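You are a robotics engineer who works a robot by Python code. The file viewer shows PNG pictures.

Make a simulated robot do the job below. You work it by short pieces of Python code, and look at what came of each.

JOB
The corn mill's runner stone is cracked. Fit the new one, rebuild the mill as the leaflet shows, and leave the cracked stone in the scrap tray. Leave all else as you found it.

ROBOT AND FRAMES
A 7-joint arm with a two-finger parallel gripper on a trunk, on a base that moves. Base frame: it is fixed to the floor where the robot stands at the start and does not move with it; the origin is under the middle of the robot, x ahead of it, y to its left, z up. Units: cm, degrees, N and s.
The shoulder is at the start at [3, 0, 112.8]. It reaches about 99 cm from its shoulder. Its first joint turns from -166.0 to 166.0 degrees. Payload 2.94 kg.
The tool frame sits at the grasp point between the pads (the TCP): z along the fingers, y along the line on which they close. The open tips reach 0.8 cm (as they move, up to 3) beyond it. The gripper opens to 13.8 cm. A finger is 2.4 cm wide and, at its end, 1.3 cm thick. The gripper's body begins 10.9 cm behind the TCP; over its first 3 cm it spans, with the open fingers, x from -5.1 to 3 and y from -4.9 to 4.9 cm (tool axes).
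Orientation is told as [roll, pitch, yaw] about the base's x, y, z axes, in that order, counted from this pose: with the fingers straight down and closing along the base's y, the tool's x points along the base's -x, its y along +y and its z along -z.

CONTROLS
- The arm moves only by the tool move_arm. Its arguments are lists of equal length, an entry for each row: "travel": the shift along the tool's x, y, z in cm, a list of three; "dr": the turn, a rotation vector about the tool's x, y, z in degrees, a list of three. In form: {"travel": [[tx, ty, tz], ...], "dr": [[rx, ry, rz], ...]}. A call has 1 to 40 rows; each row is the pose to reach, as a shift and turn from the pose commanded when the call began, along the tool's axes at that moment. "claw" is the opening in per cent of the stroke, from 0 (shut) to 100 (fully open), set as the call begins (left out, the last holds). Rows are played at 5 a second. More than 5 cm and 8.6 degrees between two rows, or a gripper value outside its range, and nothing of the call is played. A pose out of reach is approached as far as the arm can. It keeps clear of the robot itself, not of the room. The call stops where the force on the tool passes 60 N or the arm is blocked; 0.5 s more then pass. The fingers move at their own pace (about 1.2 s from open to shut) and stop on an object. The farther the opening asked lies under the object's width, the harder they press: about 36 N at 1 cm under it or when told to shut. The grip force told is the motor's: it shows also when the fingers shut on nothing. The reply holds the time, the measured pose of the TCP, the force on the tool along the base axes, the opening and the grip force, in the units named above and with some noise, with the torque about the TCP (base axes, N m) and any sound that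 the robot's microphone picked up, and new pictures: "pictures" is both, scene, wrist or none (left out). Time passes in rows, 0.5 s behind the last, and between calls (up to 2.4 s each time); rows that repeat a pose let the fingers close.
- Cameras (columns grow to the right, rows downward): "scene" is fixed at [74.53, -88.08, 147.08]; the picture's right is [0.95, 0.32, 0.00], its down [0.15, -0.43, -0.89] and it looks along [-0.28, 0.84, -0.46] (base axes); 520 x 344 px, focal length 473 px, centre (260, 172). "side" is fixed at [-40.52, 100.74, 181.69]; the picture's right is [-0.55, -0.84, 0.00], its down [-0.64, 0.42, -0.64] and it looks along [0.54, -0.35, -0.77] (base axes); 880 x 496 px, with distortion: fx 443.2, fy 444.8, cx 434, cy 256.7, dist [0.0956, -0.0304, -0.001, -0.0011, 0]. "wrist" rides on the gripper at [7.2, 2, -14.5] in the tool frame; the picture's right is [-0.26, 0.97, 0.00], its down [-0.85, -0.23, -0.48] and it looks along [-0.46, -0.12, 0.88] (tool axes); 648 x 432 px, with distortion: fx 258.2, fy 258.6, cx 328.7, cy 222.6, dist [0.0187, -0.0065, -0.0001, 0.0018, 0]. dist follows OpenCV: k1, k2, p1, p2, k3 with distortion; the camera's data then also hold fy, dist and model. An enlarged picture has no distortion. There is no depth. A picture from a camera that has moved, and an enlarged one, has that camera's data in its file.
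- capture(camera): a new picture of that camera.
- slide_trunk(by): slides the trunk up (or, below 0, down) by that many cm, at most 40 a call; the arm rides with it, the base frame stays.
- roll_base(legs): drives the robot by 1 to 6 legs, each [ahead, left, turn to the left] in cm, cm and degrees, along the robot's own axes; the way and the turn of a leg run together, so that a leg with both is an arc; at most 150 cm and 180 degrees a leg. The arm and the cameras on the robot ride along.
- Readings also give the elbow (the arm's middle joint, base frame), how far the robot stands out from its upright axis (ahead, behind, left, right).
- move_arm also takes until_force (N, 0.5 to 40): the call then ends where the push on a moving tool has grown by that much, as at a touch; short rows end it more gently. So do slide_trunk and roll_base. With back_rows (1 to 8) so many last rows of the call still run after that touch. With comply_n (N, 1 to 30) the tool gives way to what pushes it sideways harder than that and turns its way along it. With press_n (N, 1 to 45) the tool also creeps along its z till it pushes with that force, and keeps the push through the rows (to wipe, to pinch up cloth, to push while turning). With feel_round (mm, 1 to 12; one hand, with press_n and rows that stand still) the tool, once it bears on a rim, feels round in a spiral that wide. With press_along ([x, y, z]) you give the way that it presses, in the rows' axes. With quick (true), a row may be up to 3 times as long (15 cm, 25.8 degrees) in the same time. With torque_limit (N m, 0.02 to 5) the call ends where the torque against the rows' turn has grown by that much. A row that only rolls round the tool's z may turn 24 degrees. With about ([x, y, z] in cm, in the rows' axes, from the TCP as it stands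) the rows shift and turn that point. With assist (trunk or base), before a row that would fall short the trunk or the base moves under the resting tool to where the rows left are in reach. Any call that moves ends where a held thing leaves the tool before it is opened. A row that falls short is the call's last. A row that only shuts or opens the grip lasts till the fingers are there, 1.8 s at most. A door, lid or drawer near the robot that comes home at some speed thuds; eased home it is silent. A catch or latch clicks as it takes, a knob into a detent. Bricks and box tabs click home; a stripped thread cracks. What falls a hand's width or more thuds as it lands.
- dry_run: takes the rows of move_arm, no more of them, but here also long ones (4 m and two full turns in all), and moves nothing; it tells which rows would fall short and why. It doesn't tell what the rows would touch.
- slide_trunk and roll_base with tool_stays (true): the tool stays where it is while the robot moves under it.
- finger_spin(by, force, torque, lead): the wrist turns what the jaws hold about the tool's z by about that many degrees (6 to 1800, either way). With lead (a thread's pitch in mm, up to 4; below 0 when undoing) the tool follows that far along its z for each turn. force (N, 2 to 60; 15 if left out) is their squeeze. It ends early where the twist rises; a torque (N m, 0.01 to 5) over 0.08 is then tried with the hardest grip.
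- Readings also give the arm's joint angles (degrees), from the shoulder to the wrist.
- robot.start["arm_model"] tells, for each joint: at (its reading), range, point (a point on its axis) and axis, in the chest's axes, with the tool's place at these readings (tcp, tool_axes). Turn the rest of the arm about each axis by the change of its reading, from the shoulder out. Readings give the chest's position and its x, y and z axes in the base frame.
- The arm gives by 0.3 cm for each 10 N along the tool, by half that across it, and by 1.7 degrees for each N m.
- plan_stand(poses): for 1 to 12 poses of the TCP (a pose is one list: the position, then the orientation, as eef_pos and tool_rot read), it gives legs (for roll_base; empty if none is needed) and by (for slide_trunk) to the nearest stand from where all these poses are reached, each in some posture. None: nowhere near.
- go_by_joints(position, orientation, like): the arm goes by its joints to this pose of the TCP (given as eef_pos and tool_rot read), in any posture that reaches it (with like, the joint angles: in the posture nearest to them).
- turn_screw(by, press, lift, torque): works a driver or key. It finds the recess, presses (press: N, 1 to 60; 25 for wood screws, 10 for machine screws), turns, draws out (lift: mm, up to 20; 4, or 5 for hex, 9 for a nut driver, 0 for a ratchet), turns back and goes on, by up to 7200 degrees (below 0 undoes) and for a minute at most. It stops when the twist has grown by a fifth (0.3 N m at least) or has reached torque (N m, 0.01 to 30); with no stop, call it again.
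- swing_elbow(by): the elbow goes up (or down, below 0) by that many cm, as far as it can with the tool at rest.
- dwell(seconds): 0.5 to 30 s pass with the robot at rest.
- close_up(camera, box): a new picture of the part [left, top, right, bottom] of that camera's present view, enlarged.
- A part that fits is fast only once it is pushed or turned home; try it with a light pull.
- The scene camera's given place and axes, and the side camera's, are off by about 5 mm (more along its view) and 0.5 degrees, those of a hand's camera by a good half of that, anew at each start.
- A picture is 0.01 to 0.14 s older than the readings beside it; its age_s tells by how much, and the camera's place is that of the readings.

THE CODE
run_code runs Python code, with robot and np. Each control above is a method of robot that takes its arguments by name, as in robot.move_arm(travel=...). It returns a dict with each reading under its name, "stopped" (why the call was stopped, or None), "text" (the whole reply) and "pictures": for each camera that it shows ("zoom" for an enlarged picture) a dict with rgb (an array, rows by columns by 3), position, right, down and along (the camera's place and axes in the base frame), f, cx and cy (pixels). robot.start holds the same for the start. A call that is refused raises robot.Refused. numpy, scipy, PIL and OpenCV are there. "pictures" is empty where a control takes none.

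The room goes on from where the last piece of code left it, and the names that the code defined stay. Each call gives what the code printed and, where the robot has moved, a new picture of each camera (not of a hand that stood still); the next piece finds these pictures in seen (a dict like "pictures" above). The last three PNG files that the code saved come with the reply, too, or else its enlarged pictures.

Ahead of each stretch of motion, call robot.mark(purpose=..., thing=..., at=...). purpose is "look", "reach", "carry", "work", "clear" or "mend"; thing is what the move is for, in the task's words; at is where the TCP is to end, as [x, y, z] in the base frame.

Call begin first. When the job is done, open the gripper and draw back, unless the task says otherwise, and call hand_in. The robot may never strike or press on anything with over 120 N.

Request:
begin()

```text
The code runs in /workdir/runs/start0.
t: 0.0
eef_pos: [25.77, -24.31, 100.33]
tool_rot: [0.0, 0.0, 0.0]
wrist_force: [0.1, 0.2, 0.0]
wrist_torque: [-0.02, 0.0, 0.0]
gripper_width: 13.82
gripper_force: 0.1
joint angles: [58.5, 2.7, 12.0, 129.6, -0.8, 47.8, -45.9]
elbow: [6.41, -3.87, 148.44]
trunk travel left (down, up): [-34.8, 10.5]
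robot x, y, heading: [-0.05, 0.05, 0.2]
stands out: [31.1, 28.3, 28.3, 33.5]
chest position: [0.02, -0.05, 112.82]
chest axes: [[1.0, 0.0, 0.0], [0.0, 1.0, 0.0], [0.0, 0.0, 1.0]]
at 0 s; pictures: scene, wrist, side
```

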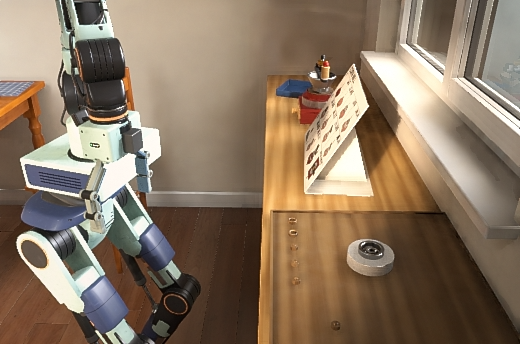

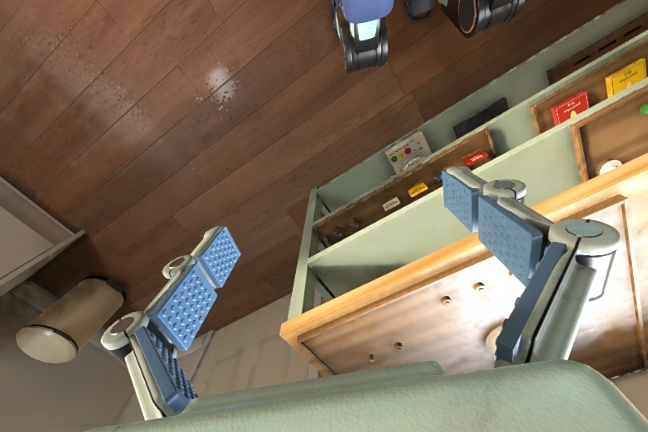

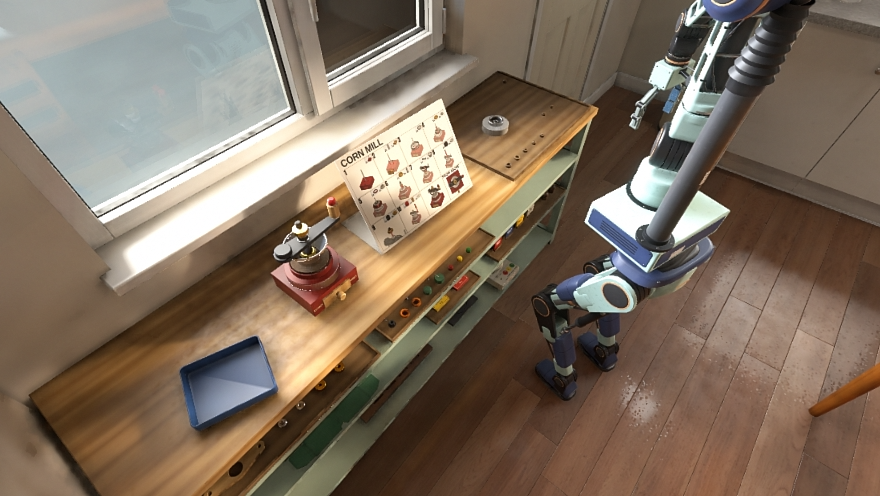

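```python
from PIL import Image
import cv2
print(robot.start.keys())
print(robot.start['arm_model'])
def zoom(cam, box, name=None):
    r = robot.close_up(camera=cam, box=box)
    p = r['pictures']['zoom']
    if name: Image.fromarray(p['rgb']).save(name)
    return p
z1=zoom('side',[325,90,485,260],'leaf.png')
print(z1['rgb'].shape, {k:v for k,v in z1.items() if k!='rgb'})
z2=zoom('side',[255,185,375,325],'mill.png')
z3=zoom('side',[440,60,610,190],'board.png')
```

```text
dict_keys(['stopped', 'text', 't', 'eef_pos', 'tool_rot', 'wrist_force', 'wrist_torque', 'gripper_width', 'gripper_force', 'joint angles', 'elbow', 'trunk travel left (down, up)', 'robot x, y, heading', 'stands out', 'chest position', 'chest axes', 'pictures', 'arm_model'])
{'at': [58.48, 2.66, 12.05, 129.64, -0.75, 47.75, -45.94], 'range': [[-164.0, 164.0], [-84.0, 118.0], [-147.0, 147.0], [2.0, 147.0], [-164.0, 164.0], [-115.0, 115.0], [-172.0, 172.0]], 'point': [[3.0, 0.0, -14.0], [3.0, 0.0, 0.0], [3.26, -0.43, 10.79], [6.23, -3.9, 35.81], [13.56, -11.54, 30.81], [25.81, -24.2, 14.81], [25.81, -24.2, 7.81]], 'axis': [[0.0, 0.0, -1.0], [0.8525, 0.5228, 0.0], [0.0243, -0.0396, 0.9989], [0.7247, 0.689, 0.0097], [0.5148, -0.532, -0.6723], [0.7186, 0.6954, 0.0], [0.0, 0.0, -1.0]], 'slides': [False, False, False, False, False, False, False], 'tcp': [25.81, -24.2, -12.39], 'tool_axes': [[-1.0, -0.0001, 0.0], [-0.0001, 1.0, 0.0], [0.0, 0.0, -1.0]]}
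(497, 880, 3) {'position': array([-40.52, 100.74, 181.69]), 'right': array([-0.5473, -0.837 ,  0.    ]), 'down': array([-0.643 ,  0.4204, -0.6402]), 'along': array([ 0.5358, -0.3504, -0.7682]), 'f': 1319.7, 'cx': 525.3, 'cy': 487.6, 'age_s': 0.027}
at 0 s; pictures: leaf.png, mill.png, board.png
```

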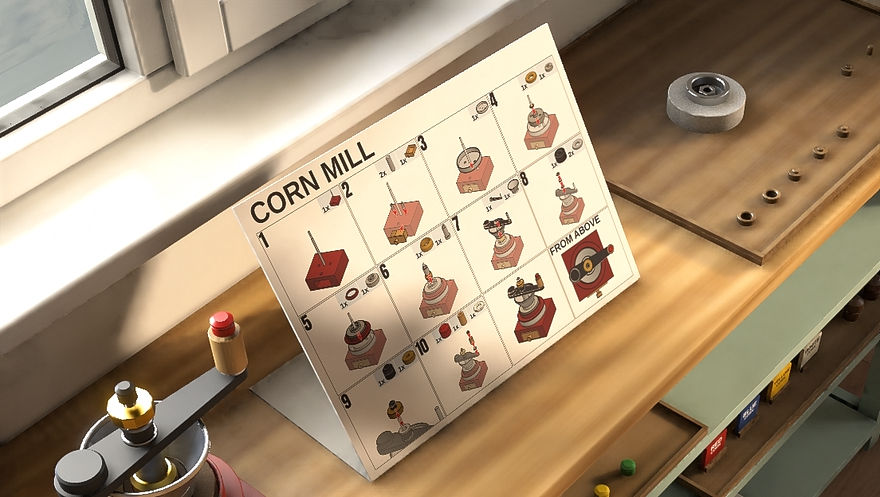

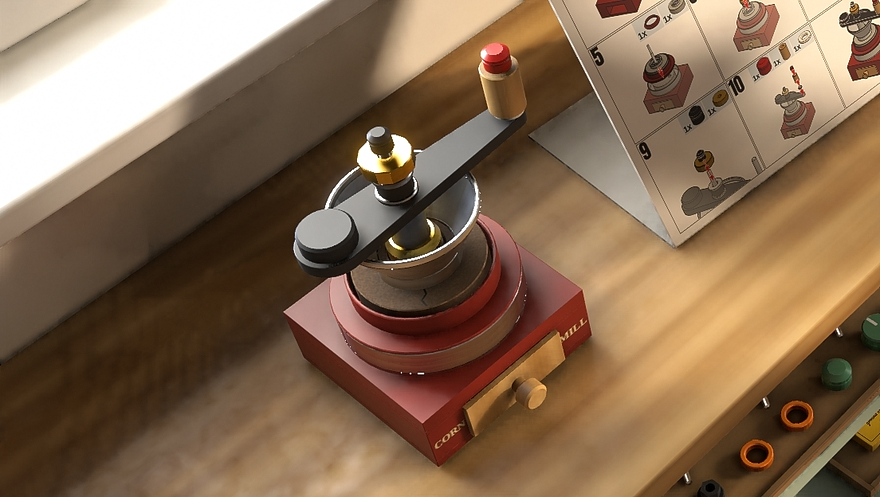

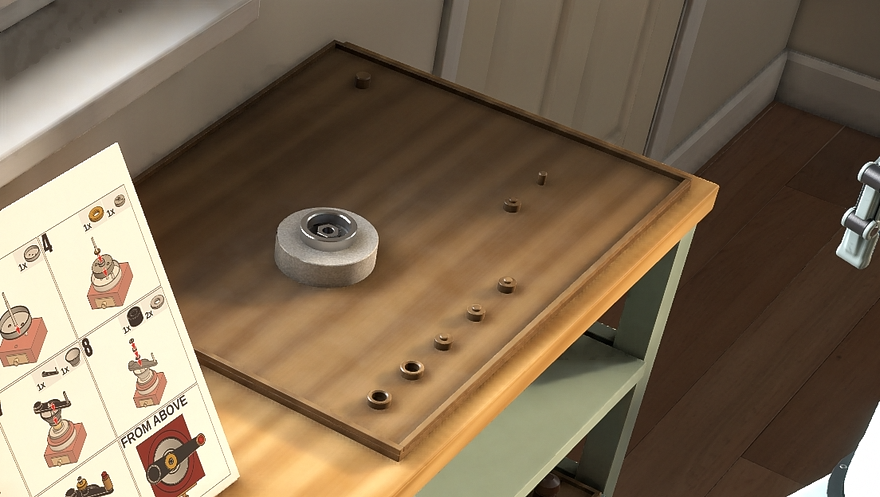

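```python
z1=zoom('side',[345,125,420,200],'l1.png')
print(z1['f'])
z2=zoom('side',[400,105,470,185],'l2.png')
z3=zoom('side',[360,175,440,255],'l3.png')
```

```text
2981.5
at 0 s; pictures: l1.png, l2.png, l3.png
```

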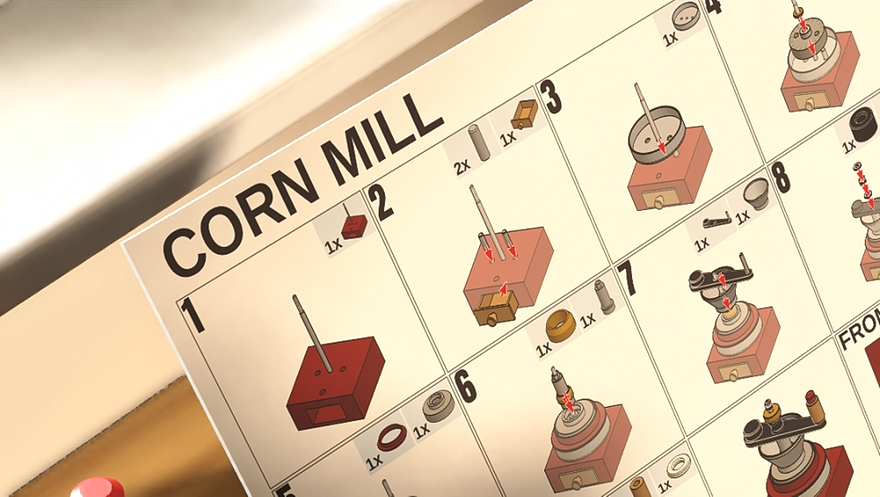

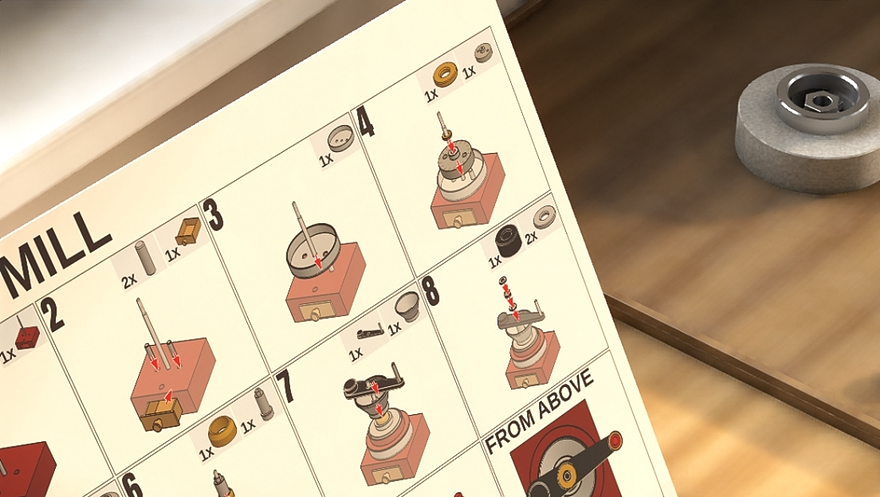

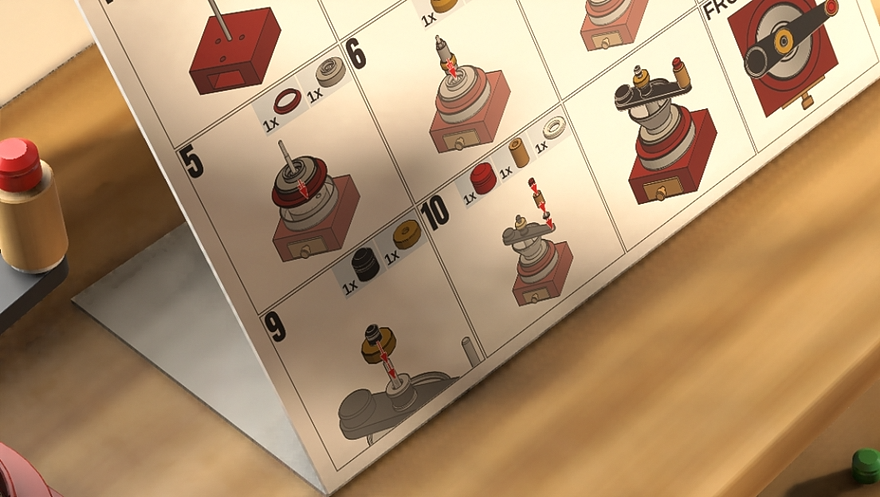

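```python
def ray(p,u,v):
    if 'dist' in p and p['dist'] is not None:
        K=np.array([[p['f'],0,p['cx']],[0,p.get('fy',p['f']),p['cy']],[0,0,1]])
        x,y=cv2.undistortPoints(np.array([[[u,v]]],float),K,np.array(p['dist'],float))[0,0]
    else:
        x,y=(u-p['cx'])/p['f'],(v-p['cy'])/p['f']
    d=np.array(p['right'])*x+np.array(p['down'])*y+np.array(p['along'])
    return np.array(p['position'],float), d/np.linalg.norm(d)
def proj(p,X):
    X=np.atleast_2d(np.array(X,float))-np.array(p['position'])
    c=np.stack([X@np.array(p['right']),X@np.array(p['down']),X@np.array(p['along'])],1)
    if 'dist' in p and p['dist'] is not None:
        K=np.array([[p['f'],0,p['cx']],[0,p.get('fy',p['f']),p['cy']],[0,0,1]])
        uv=cv2.projectPoints(c,np.zeros(3),np.zeros(3),K,np.array(p['dist'],float))[0][:,0]
    else:
        uv=np.stack([c[:,0]/c[:,2]*p['f']+p['cx'],c[:,1]/c[:,2]*p['f']+p['cy']],1)
    return uv
def onz(p,u,v,z):
    o,d=ray(p,u,v); return o+d*(z-o[2])/d[2]
def tri(obs):
    A=np.zeros((3,3));b=np.zeros(3)
    rs=[ray(*o) for o in obs]
    for o,d in rs:
        M=np.eye(3)-np.outer(d,d);A+=M;b+=M@o
    X=np.linalg.solve(A,b)
    return X,[round(float(np.linalg.norm(np.cross(X-o,d))),2) for o,d in rs]
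S=robot.start['pictures']['side'];C=robot.start['pictures']['scene']
print({k:v for k,v in S.items() if k!='rgb'})
zl=zoom('side',[325,90,485,260])
corn=[(233,209),(548,22),(639,280),(373,480)]
def mapto(pa,pb,uv):
    o,d=ray(pa,*uv); return proj(pb,o+d*100)[0]
W,H=1600,1200
acc=np.zeros((H,W,3));wt=np.zeros((H,W,1))
for cx in (370,430):
  for cy in (125,160,195,230):
    z=zoom('side',[cx-65,cy-37,cx+65,cy+37])
    src=np.float32([mapto(zl,z,c) for c in corn])
    Hm=cv2.getPerspectiveTransform(src,np.float32([[0,0],[W,0],[W,H],[0,H]]))
    m=np.zeros(z['rgb'].shape[:2],np.float32);m[4:-4,4:-4]=1
    mm=cv2.warpPerspective(m,Hm,(W,H))[...,None]
    acc+=cv2.warpPerspective(z['rgb'],Hm,(W,H),flags=cv2.INTER_CUBIC)*mm;wt+=mm
L=(acc/np.maximum(wt,1e-6)).clip(0,255).astype(np.uint8)
Image.fromarray(L).save('L.png')
zm=zoom('side',[268,190,348,275],'m1.png')
print(zm['f'])
zc=zoom('scene',[290,48,360,128],'m2.png')
```

```text
{'position': array([-40.52, 100.74, 181.69]), 'right': array([-0.5473, -0.837 ,  0.    ]), 'down': array([-0.643 ,  0.4204, -0.6402]), 'along': array([ 0.5358, -0.3504, -0.7682]), 'f': 443.2, 'cx': 434.0, 'cy': 256.7, 'fy': 444.8, 'dist': array([ 0.0956, -0.0304, -0.001 , -0.0011,  0.    ]), 'model': 'radial', 'age_s': 0.027}
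2616.9
at 0 s; pictures: L.png, m1.png, m2.png
```

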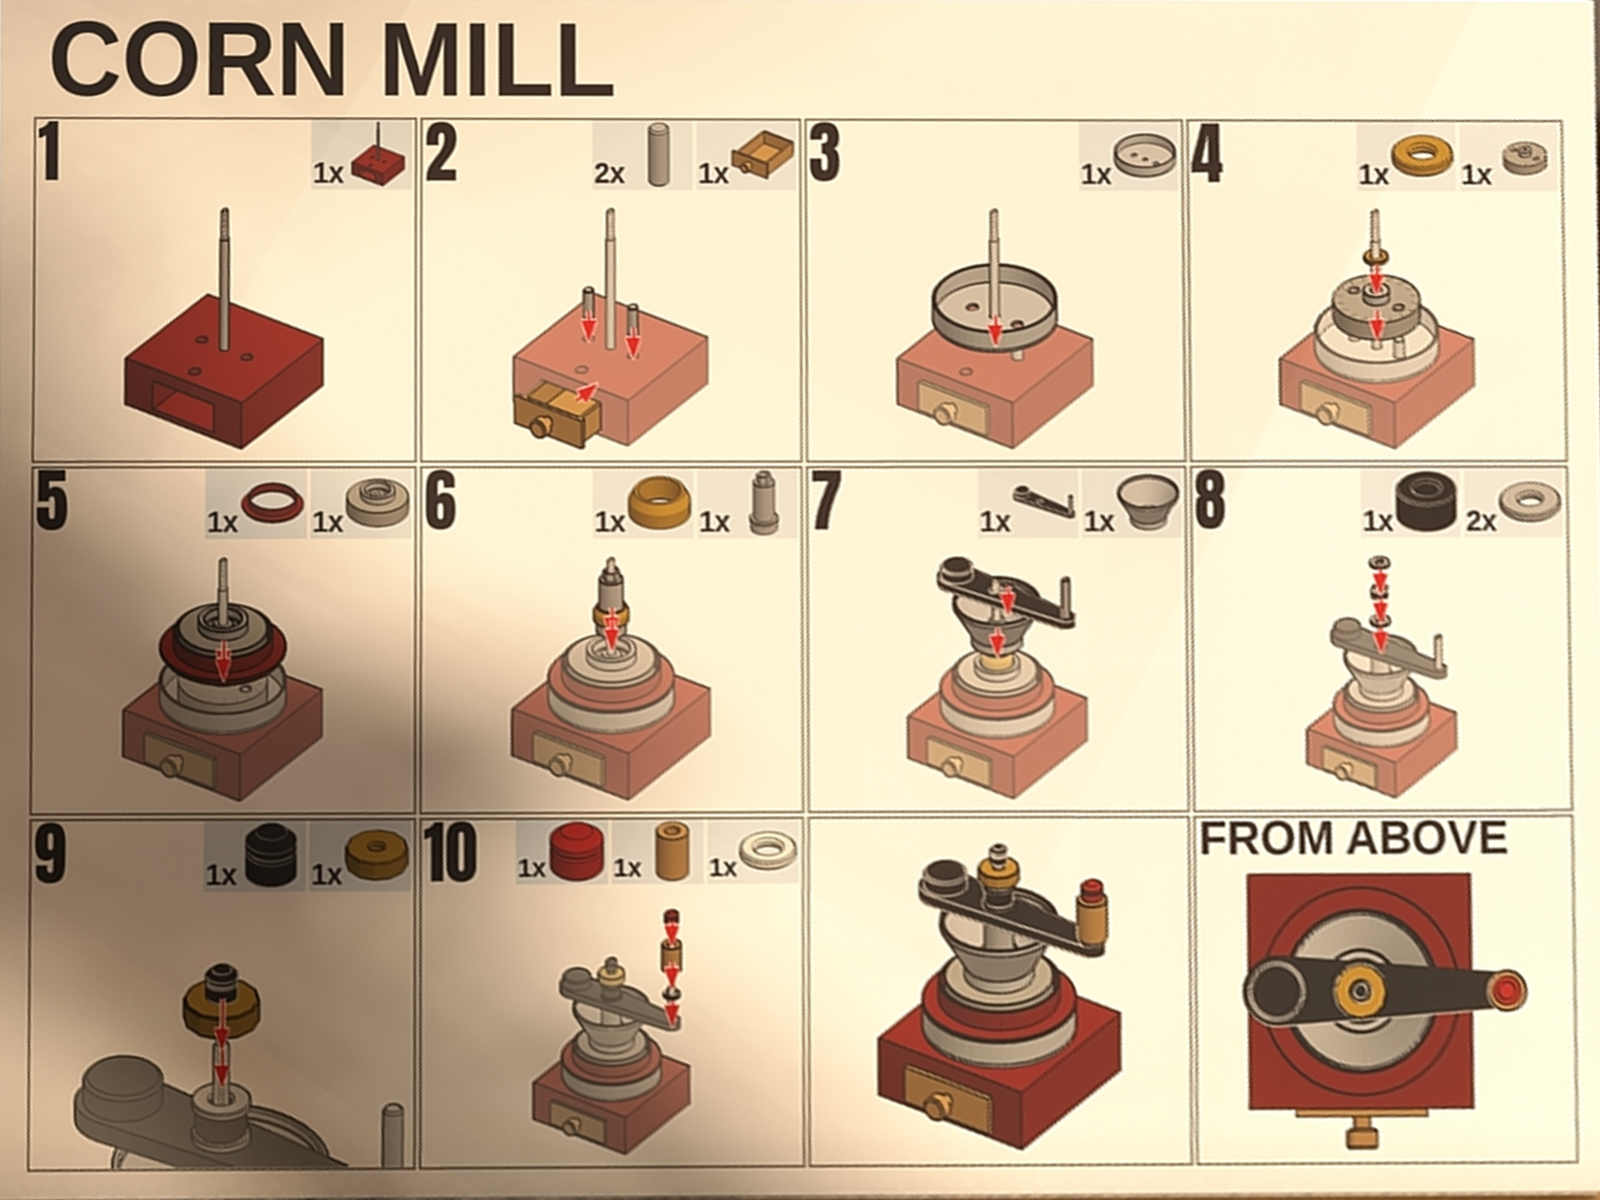

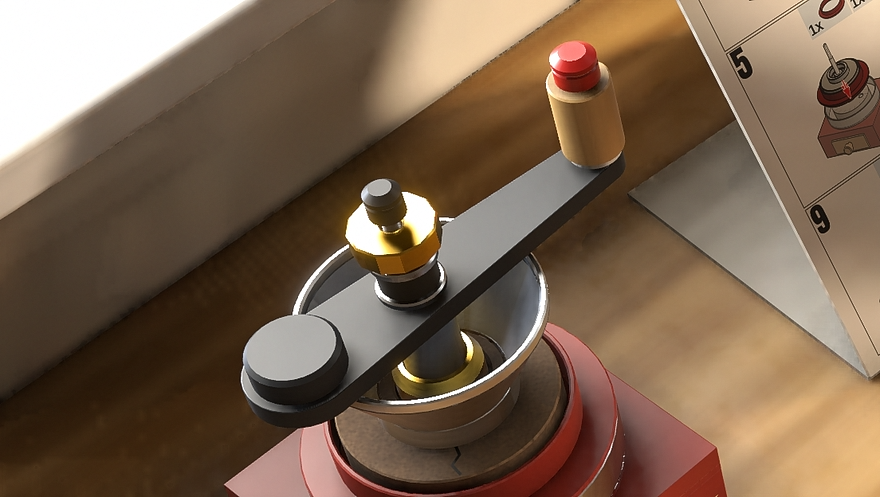

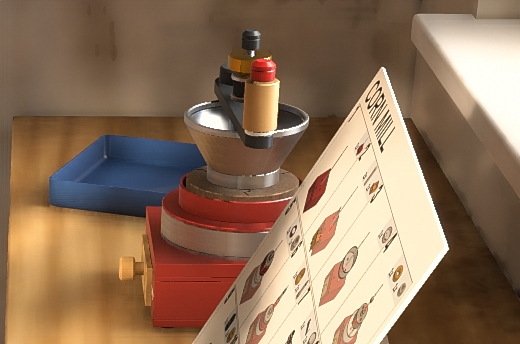

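```python
def panel(x0,y0,x1,y1,s=3):
    Hm0=cv2.getPerspectiveTransform(np.float32([[0,0],[W,0],[W,H],[0,H]]),np.float32(corn))
    q=cv2.perspectiveTransform(np.float32([[[x0,y0],[x1,y0],[x1,y1],[x0,y1]]]),Hm0)[0]
    qs=np.array([mapto(zl,S,c) for c in q])
    box=[qs[:,0].min()-2,qs[:,1].min()-2,qs[:,0].max()+2,qs[:,1].max()+2]
    out=[]
    for i in range(3):
        z=zoom('side',[int(round(b)) for b in box])
        src=np.float32([mapto(zl,z,c) for c in q])
        w,h=int((x1-x0)*s),int((y1-y0)*s)
        out.append(cv2.warpPerspective(z['rgb'],cv2.getPerspectiveTransform(src,np.float32([[0,0],[w,0],[w,h],[0,h]])),(w,h),flags=cv2.INTER_CUBIC))
    return np.mean(out,0).astype(np.uint8)
a=[panel(30,465,415,815,2),panel(420,465,805,815,2),panel(805,465,1190,815,2),panel(1190,465,1575,815,2)]
Image.fromarray(np.vstack([np.hstack(a[:2]),np.hstack(a[2:])])).save('p.png')
zb=zoom('scene',[265,205,415,340],'b1.png')
zb2=zoom('scene',[335,230,405,285],'b2.png')
```

```text
at 0 s; pictures: p.png, b1.png, b2.png
```

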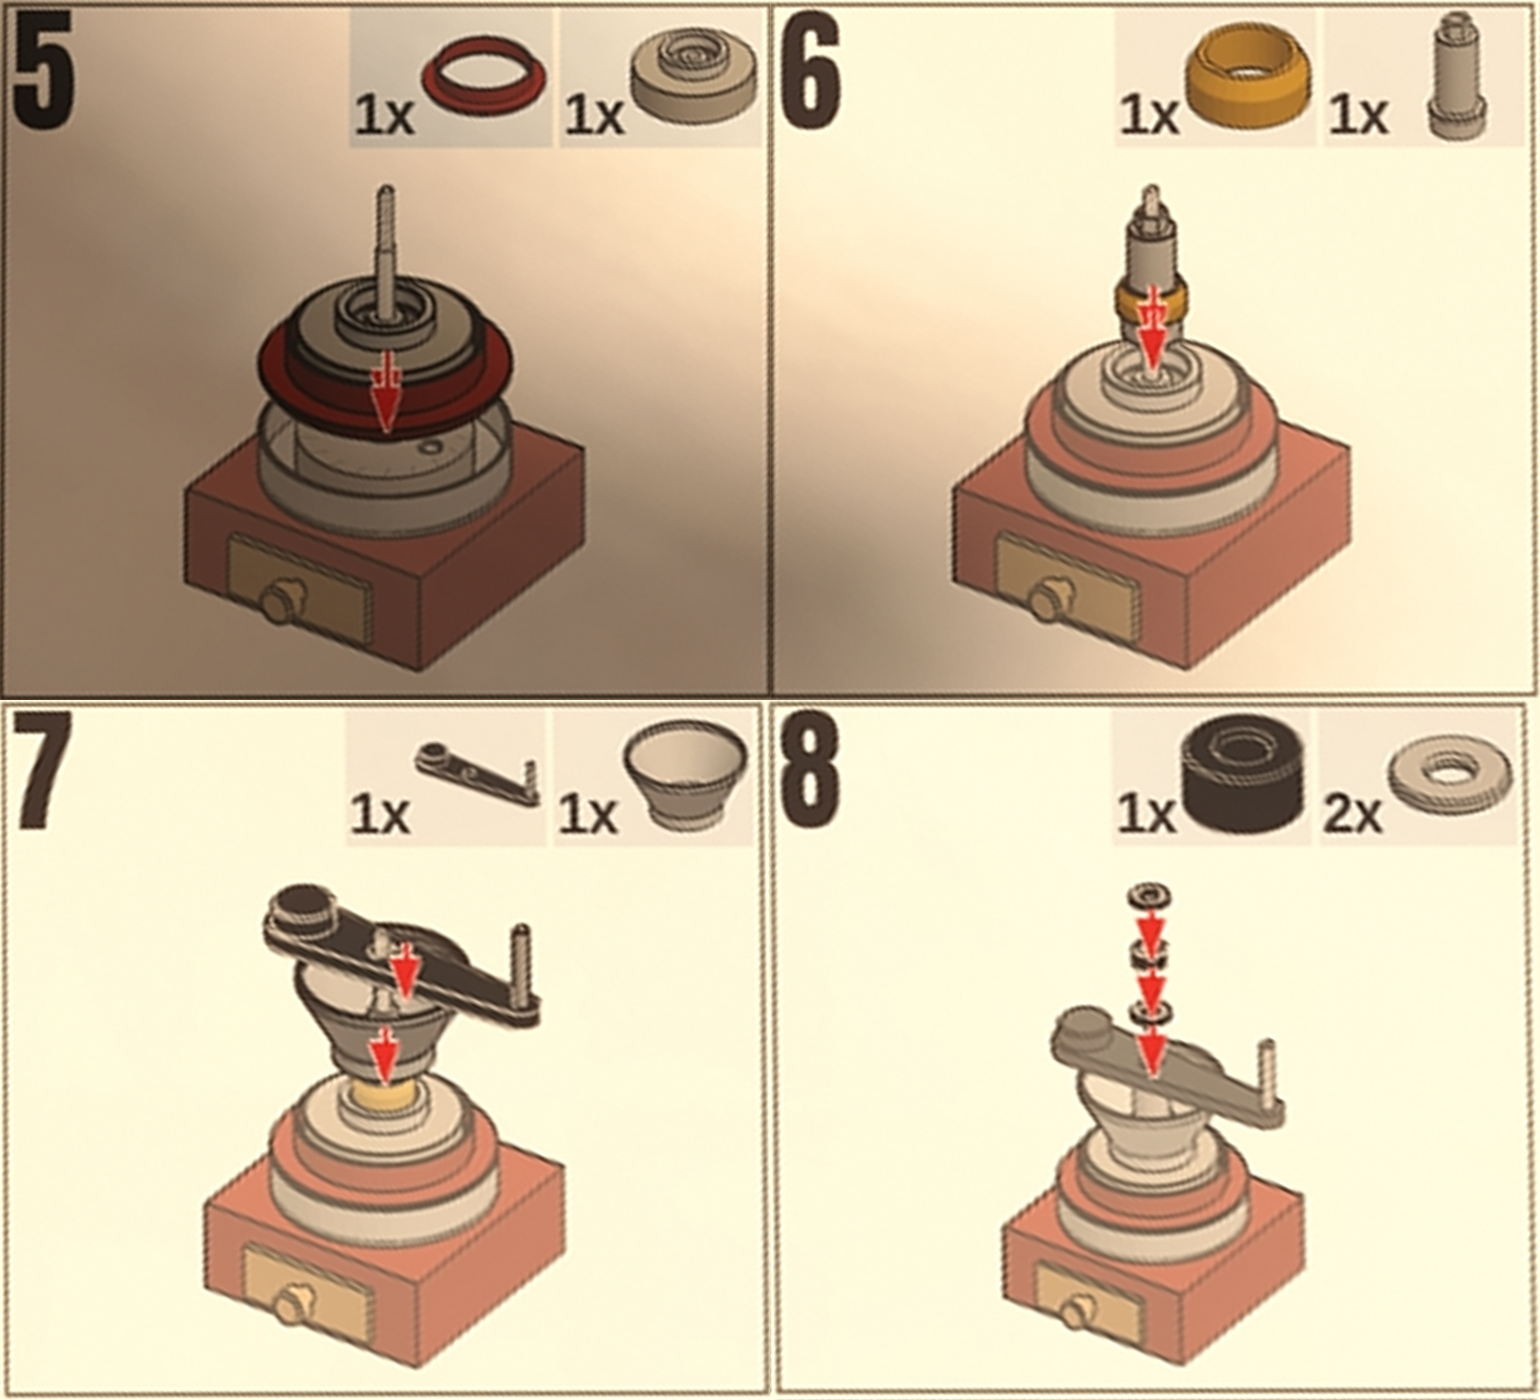

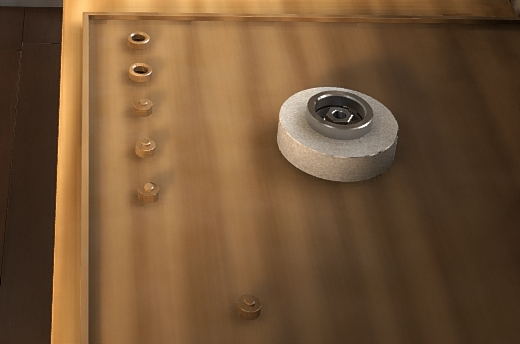

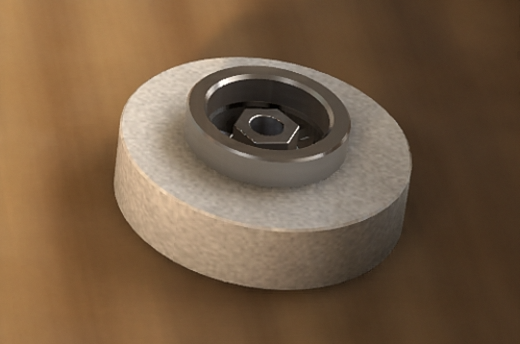

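```python
zb3=zoom('side',[480,110,570,180],'b3.png')
zb4=zoom('scene',[275,212,325,290]); Image.fromarray(cv2.resize(zb4['rgb'],None,fx=2.5,fy=2.5,interpolation=cv2.INTER_CUBIC)).save('b4.png')
zc2=zoom('scene',[305,52,345,100]); Image.fromarray(cv2.resize(zc2['rgb'],None,fx=2.5,fy=2.5,interpolation=cv2.INTER_CUBIC)).save('m3.png')
print(zb4['f'],zc2['f'],zc['f'])
print('cap top',tri([(zm,381,189),(zc,251,32)]))
print('red cap top',tri([(zm,573,52),(zc,263,61)]))
print('stone hex',tri([(z3b:=zoom('side',[440,60,610,190]),328,230),(zb2,266,125)]))
print('seat1',tri([(z3b,379,396),(zb,138,37)]))
print('seat2',tri([(z3b,412,367),(zb,140,69)]))
print('seat5',tri([(z3b,507,282),(zb,149,187)]))
print('board corner',tri([(z3b,399,450),(zb,84,14)]))
```

```text
2084.1 3386.7 2032.0
cap top (array([ 40.0094556 ,  87.07751205, 104.97599624]), [0.27, 0.27])
red cap top (array([ 43.10862657,  77.0805605 , 105.07173179]), [0.27, 0.27])
stone hex (array([70.5488297 ,  0.18282126, 84.11959152]), [0.04, 0.04])
seat1 (array([49.9987541 , 10.12912448, 81.76677012]), [0.03, 0.03])
seat2 (array([51.633548  ,  4.86877255, 81.72256218]), [0.04, 0.04])
seat5 (array([ 56.7946138 , -11.40791737,  81.6908871 ]), [0.04, 0.04])
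board corner (array([43.48661846, 13.09480769, 81.42293628]), [0.07, 0.07])
at 0 s; pictures: b3.png, b4.png, m3.png
```

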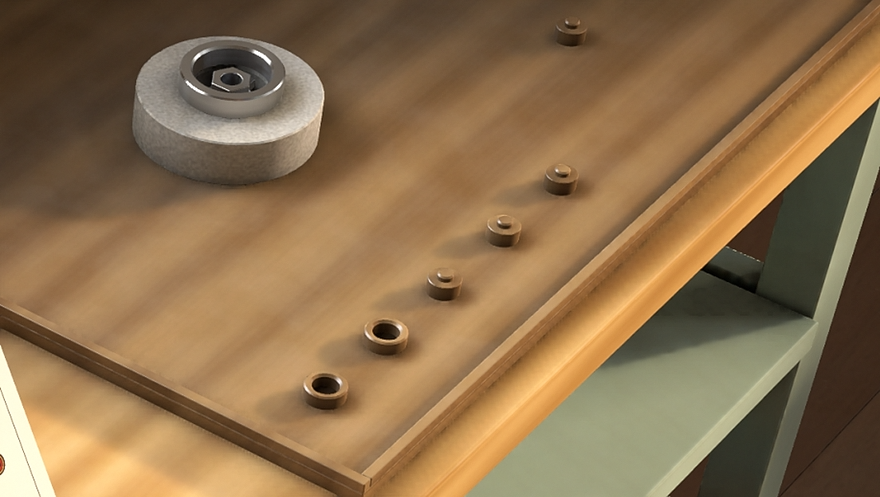

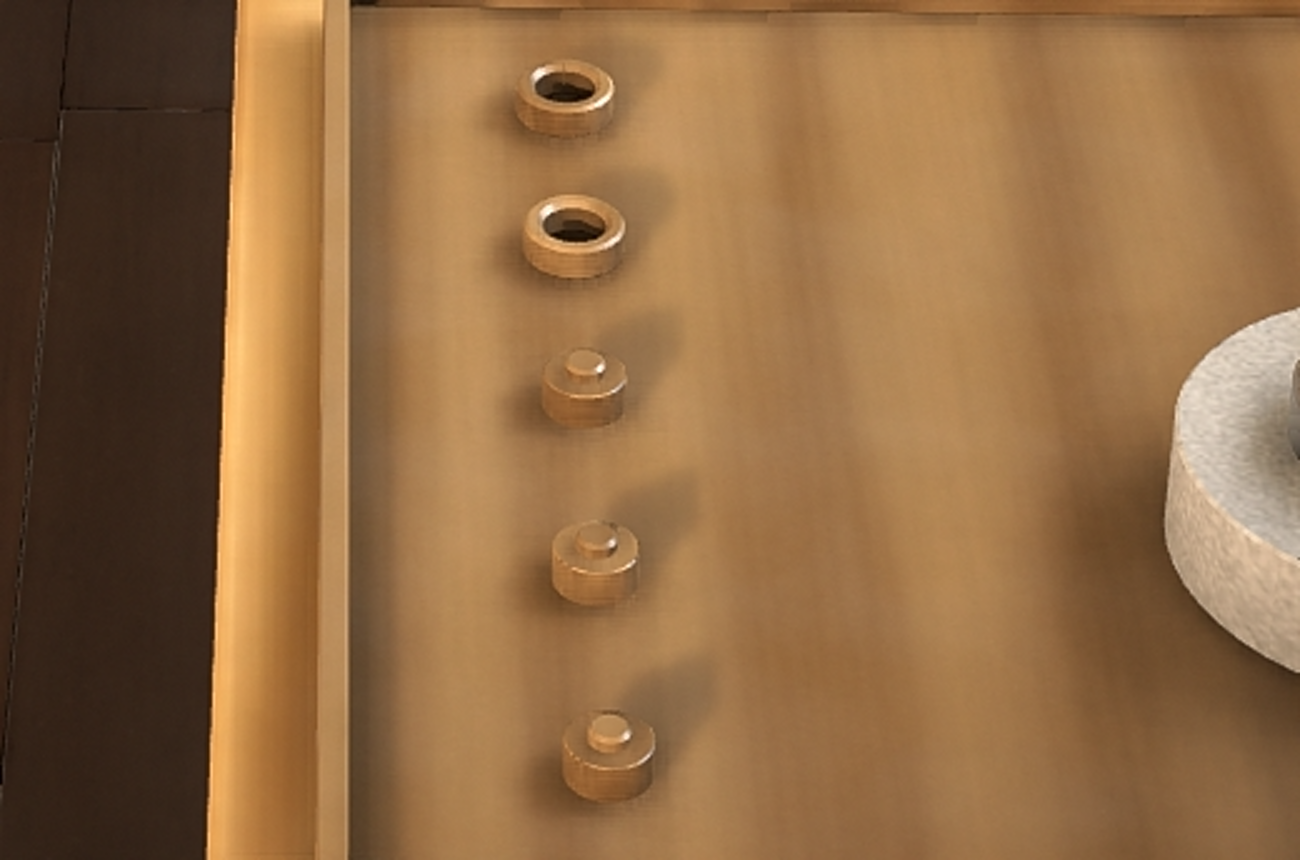

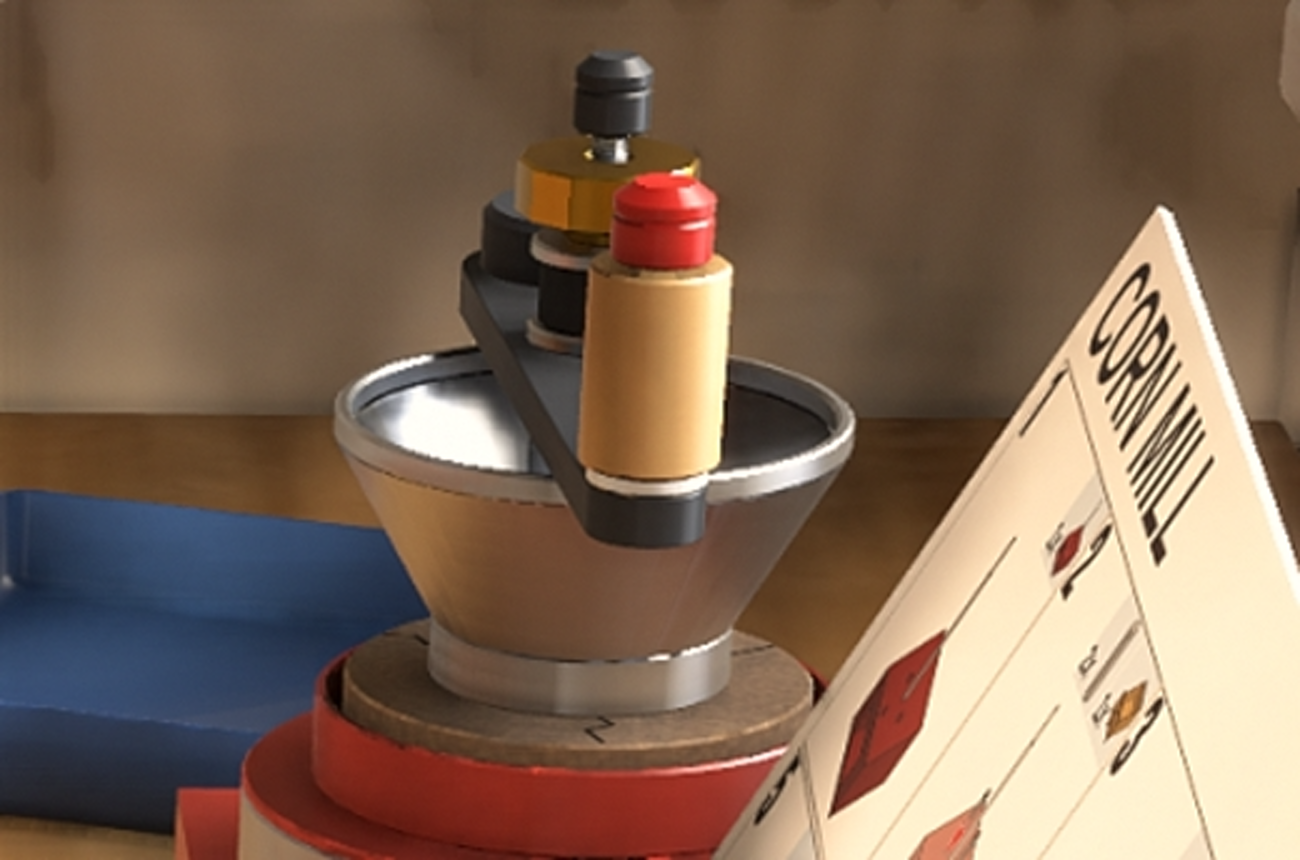

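```python
th=np.radians(17.5); U=np.array([np.cos(th),np.sin(th),0]); V=np.array([-np.sin(th),np.cos(th),0]); Z=np.array([0,0,1.])
def T(u,v,z): return U*u+V*v+Z*z
def toT(X): return np.array([X@U,X@V,X[2]])
def topview(p,z,u0,u1,v0,v1,s=8,grid=10):
    vv,uu=np.meshgrid(np.arange(v1,v0,-1/s),np.arange(u1,u0,-1/s))
    P=uu[...,None]*U+vv[...,None]*V+Z*z
    uv=proj(p,P.reshape(-1,3)).reshape(*uu.shape,2).astype(np.float32)
    im=cv2.remap(p['rgb'],uv[...,0],uv[...,1],cv2.INTER_CUBIC).copy()
    if grid:
      for u in np.arange(np.ceil(u0/grid)*grid,u1,grid):
        y=int((u1-u)*s);cv2.line(im,(0,y),(im.shape[1],y),(0,255,0),1);cv2.putText(im,'u%g'%u,(2,y-2),0,0.45,(255,255,0),1)
      for v in np.arange(np.ceil(v0/grid)*grid,v1,grid):
        x=int((v1-v)*s);cv2.line(im,(x,0),(x,im.shape[0]),(0,255,0),1);cv2.putText(im,'v%g'%v,(x+2,12),0,0.45,(255,255,0),1)
    return im
Image.fromarray(topview(S,80,30,110,-70,140,7)).save('top.png')
zz=zoom('side',[160,180,400,440],'t2.png')
zs=zoom('scene',[255,30,455,230],'t3.png')
print(toT(np.array([40.0,87.08,105])))
```

```text
[ 64.33413905  71.02144009 105.        ]
at 0 s; pictures: top.png, t2.png, t3.png
```

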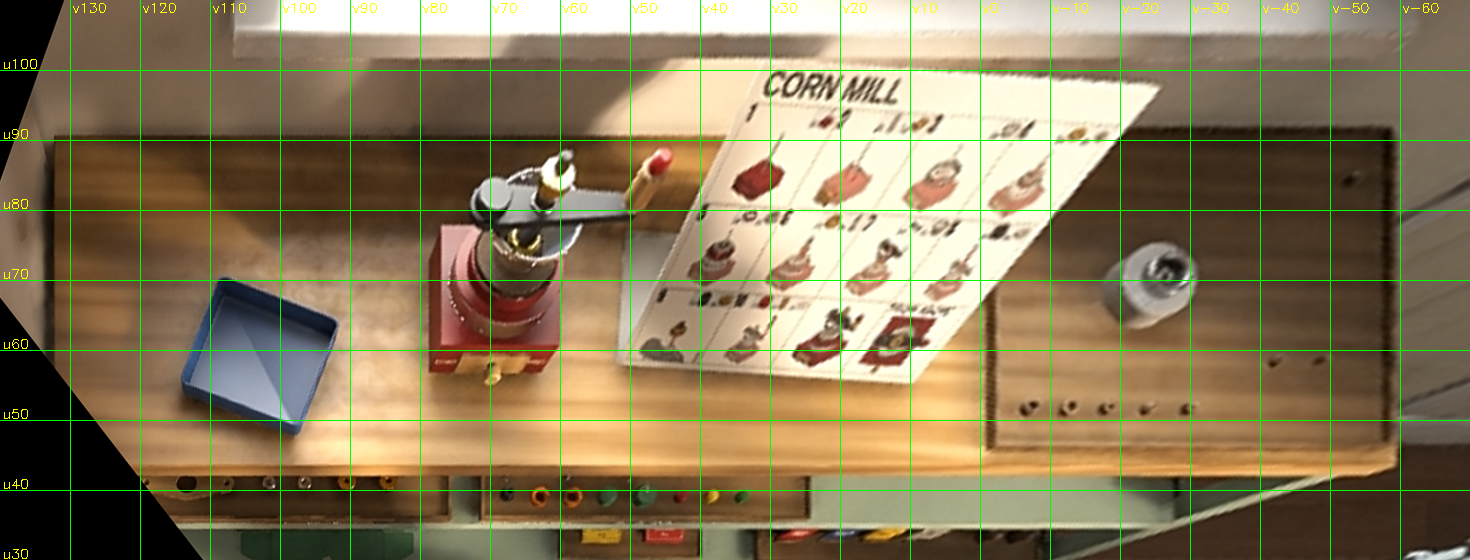

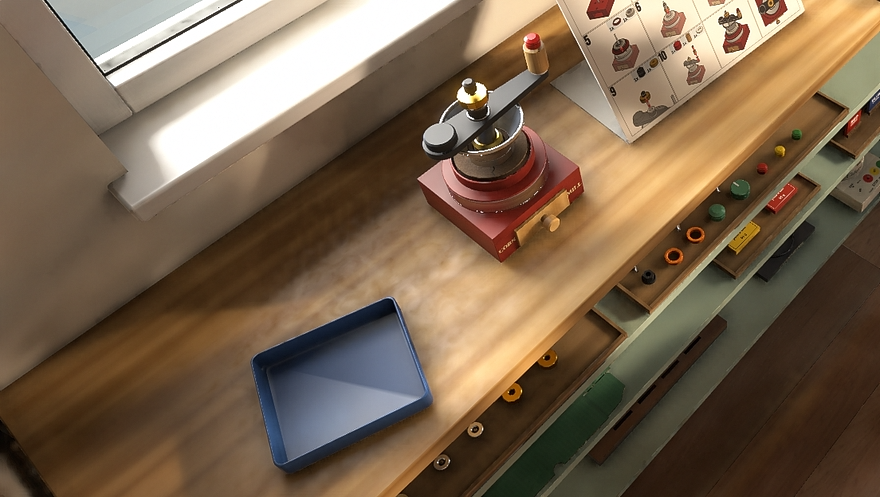

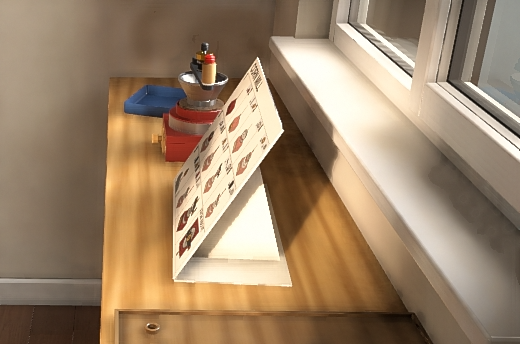

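```python
for n,o in dict(leafTL=[(zl,233,209),(zs,258,58)],leafTR=[(zl,548,22),(zs,283,130)],leafBR=[(zl,639,280),(zs,173,279)],sill=[(zz,110,184),(zs,270,38)],tray=[(zz,392,297),(zs,185,92)],tray2=[(zz,431,400),(zs,124,100)],tray3=[(zz,280,467),(zs,147,85)],millFR=[(zz,581,168),(zs,163,134)],millFRb=[(zz,582,190),(zs,166,161)]).items():
    X,e=tri(o);print(n,toT(X).round(1),e)
print('chair leg',toT(onz(S,812,412,0)))
r=robot.capture(camera='wrist');print(r.keys());print(r['text'])
print({k:v for k,v in r['pictures']['wrist'].items() if k!='rgb'})
for i in range(4):
    r=robot.capture(camera='wrist');p=r['pictures']['wrist'];print(p['position'],p['right'],p['along'])
w1=zoom('wrist',[130,210,270,360],'w1.png');w2=zoom('wrist',[420,150,570,290],'w2.png')
g=zoom('scene',[70,100,170,235]);Image.fromarray(cv2.resize(g['rgb'],None,fx=2,fy=2,interpolation=cv2.INTER_CUBIC)).save('g.png')
```

```text
leafTL [ 72.6  51.3 106.8] [0.36, 0.36]
leafTR [ 69.8   9.3 106.9] [0.22, 0.22]
leafBR [54.8 10.7 80.5] [0.12, 0.12]
sill [ 86.4 106.8  99.6] [1.65, 1.65]
tray [61.3 92.8 86.8] [1.82, 1.82]
tray2 [46.9 98.  83.8] [0.74, 0.74]
tray3 [ 53.7 113.9  83.3] [0.45, 0.45]
millFR [55.6 63.4 87.1] [0.16, 0.16]
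millFRb [56.6 63.2 80.9] [0.06, 0.06]
chair leg [-79.36005713 -42.05894662   0.        ]
dict_keys(['stopped', 'text', 'taken', 'pictures'])
taken
{'position': array([ 18.65, -22.4 , 115.  ]), 'right': array([ 2.616e-01,  9.652e-01, -3.000e-04]), 'down': array([ 0.849 , -0.2299,  0.4757]), 'along': array([ 0.4591, -0.1248, -0.8796]), 'f': 258.2, 'cx': 328.7, 'cy': 222.6, 'fy': 258.6, 'dist': array([ 0.0187, -0.0065, -0.0001,  0.0018,  0.    ]), 'model': 'radial', 'age_s': 0.02}
[ 18.65 -22.4  115.  ] [ 2.616e-01  9.652e-01 -3.000e-04] [ 0.4591 -0.1248 -0.8796]
[ 18.65 -22.4  115.  ] [ 2.616e-01  9.652e-01 -3.000e-04] [ 0.4591 -0.1248 -0.8796]
[ 18.65 -22.4  115.  ] [ 2.616e-01  9.652e-01 -3.000e-04] [ 0.4591 -0.1248 -0.8796]
[ 18.65 -22.4  115.  ] [ 2.616e-01  9.652e-01 -3.000e-04] [ 0.4591 -0.1248 -0.8796]
at 0 s; pictures: w1.png, w2.png, g.png
```

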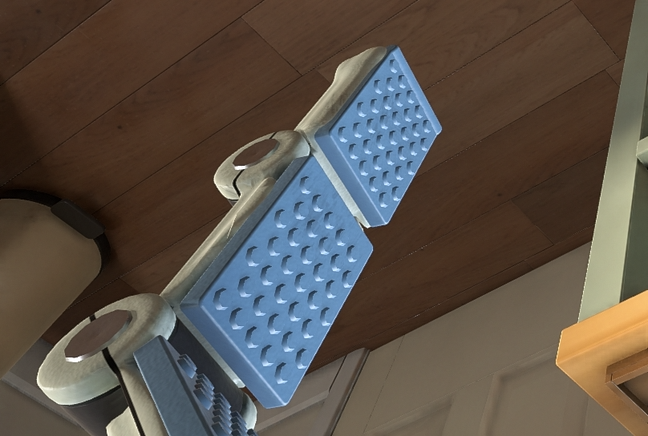

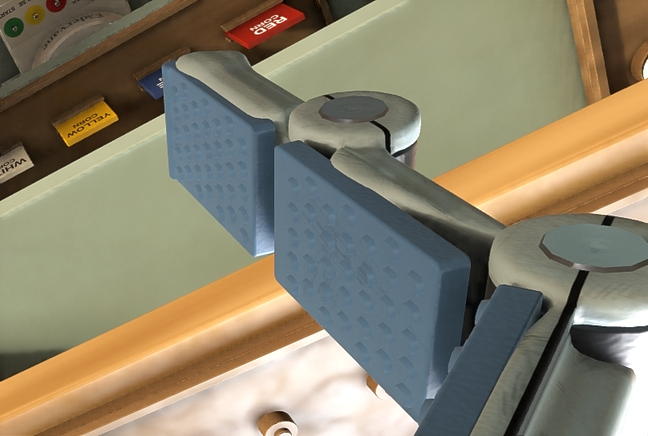

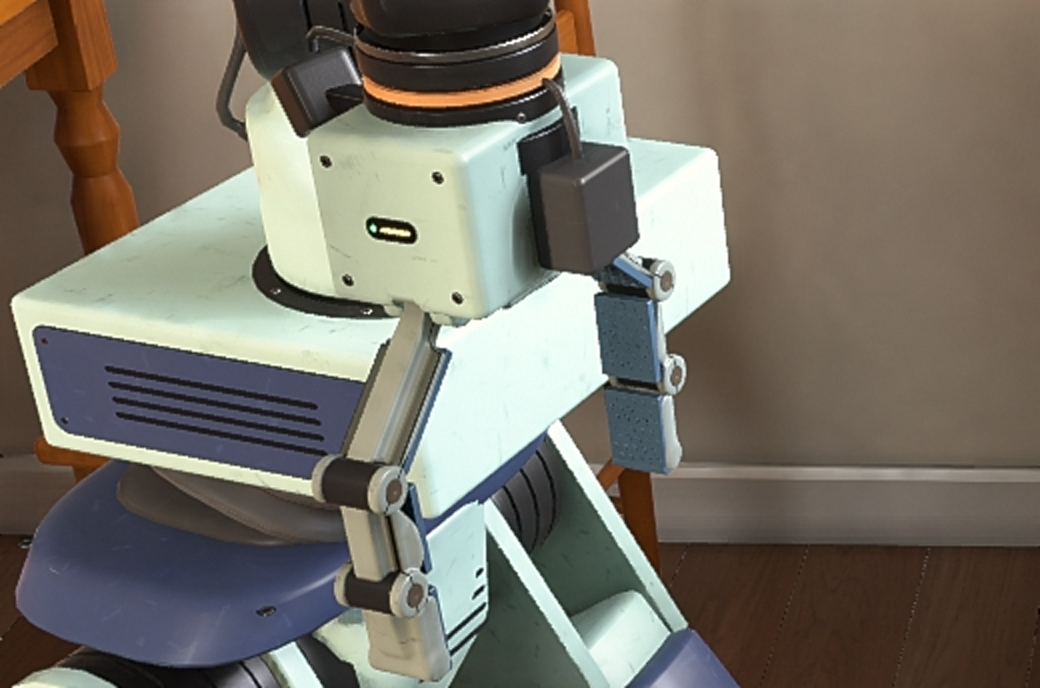

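```python
from scipy.spatial.transform import Rotation as Rot
W0=robot.start['pictures']['wrist']
print({k:v for k,v in W0.items() if k!='rgb'})
R0=np.diag([-1.,1,-1])
def Rrpy(r): return Rot.from_euler('xyz',r,degrees=True).as_matrix()@R0
tcp0=np.array([25.81,-24.2,100.41])
def ony(p,u,v,y):
    o,d=ray(p,u,v);o=R0.T@(o-tcp0);d=R0.T@d
    return o+d*(y-o[1])/d[1]
for p,u,v,y in [(w1,398,46,-6.91),(w1,442,129,-6.91),(w1,331,133,-6.91),(w1,385,224,-6.91),(w2,163,66,6.91),(w2,170,177,6.91),(w2,255,131,6.91),(w2,256,255,6.91)]:
    print(ony(p,u,v,y).round(2))
print(robot.plan_stand(poses=[list(T(64.3,71,120))+[0,0,17],list(T(58,103,86))+[0,0,17],list(T(50,50,83))+[0,0,17]]))
print([m for m in dir(robot) if not m.startswith('_')])
```

```text
{'position': array([ 18.65, -22.4 , 115.  ]), 'right': array([ 2.616e-01,  9.652e-01, -3.000e-04]), 'down': array([ 0.849 , -0.2299,  0.4757]), 'along': array([ 0.4591, -0.1248, -0.8796]), 'f': 258.2, 'cx': 328.7, 'cy': 222.6, 'fy': 258.6, 'dist': array([ 0.0187, -0.0065, -0.0001,  0.0018,  0.    ]), 'model': 'radial', 'age_s': 0.02}
[ 0.95 -6.91  0.27]
[-1.42 -6.91  0.28]
[ 1.02 -6.91 -3.17]
[-1.22 -6.91 -3.21]
[ 1.11  6.91 -0.06]
[-1.23  6.91 -0.05]
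[ 1.23  6.91 -3.56]
[-0.95  6.91 -3.56]
{'stopped': None, 'text': 'legs: [[-15.0, 75.0, 0.0]]\nby: 10.0', 'legs': [[-15.0, 75.0, 0.0]], 'by': 10.0, 'pictures': {}}
['Refused', 'start']
at 0 s; pictures: scene, wrist, side
```

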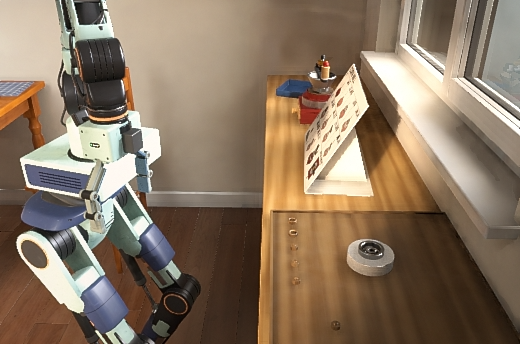

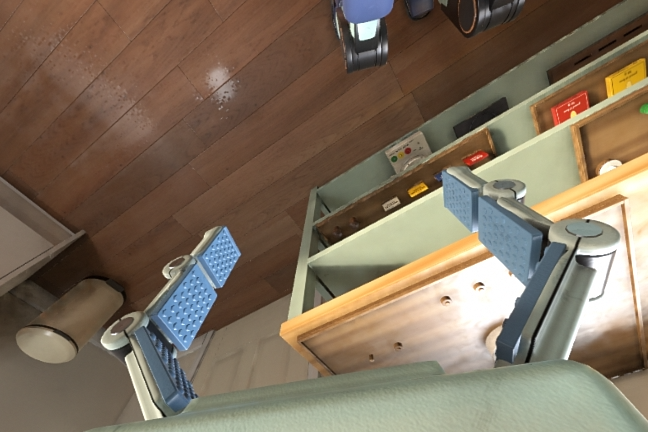

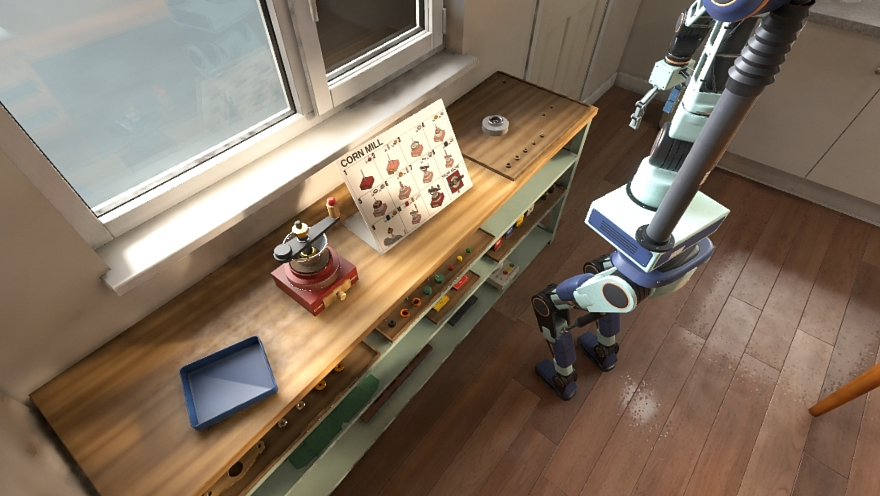

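```python
print(toT(onz(C,121,273,0)), toT(onz(C,200,206,0)))
zoom('scene',[0,60,270,344],'c.png')
Image.fromarray(topview(S,0,-90,60,-60,150,5)).save('top.png')
```

```text
[-25.87786787  72.27030083   0.        ] [  3.88763081 134.77397589   0.        ]
at 0 s; pictures: c.png, top.png
```

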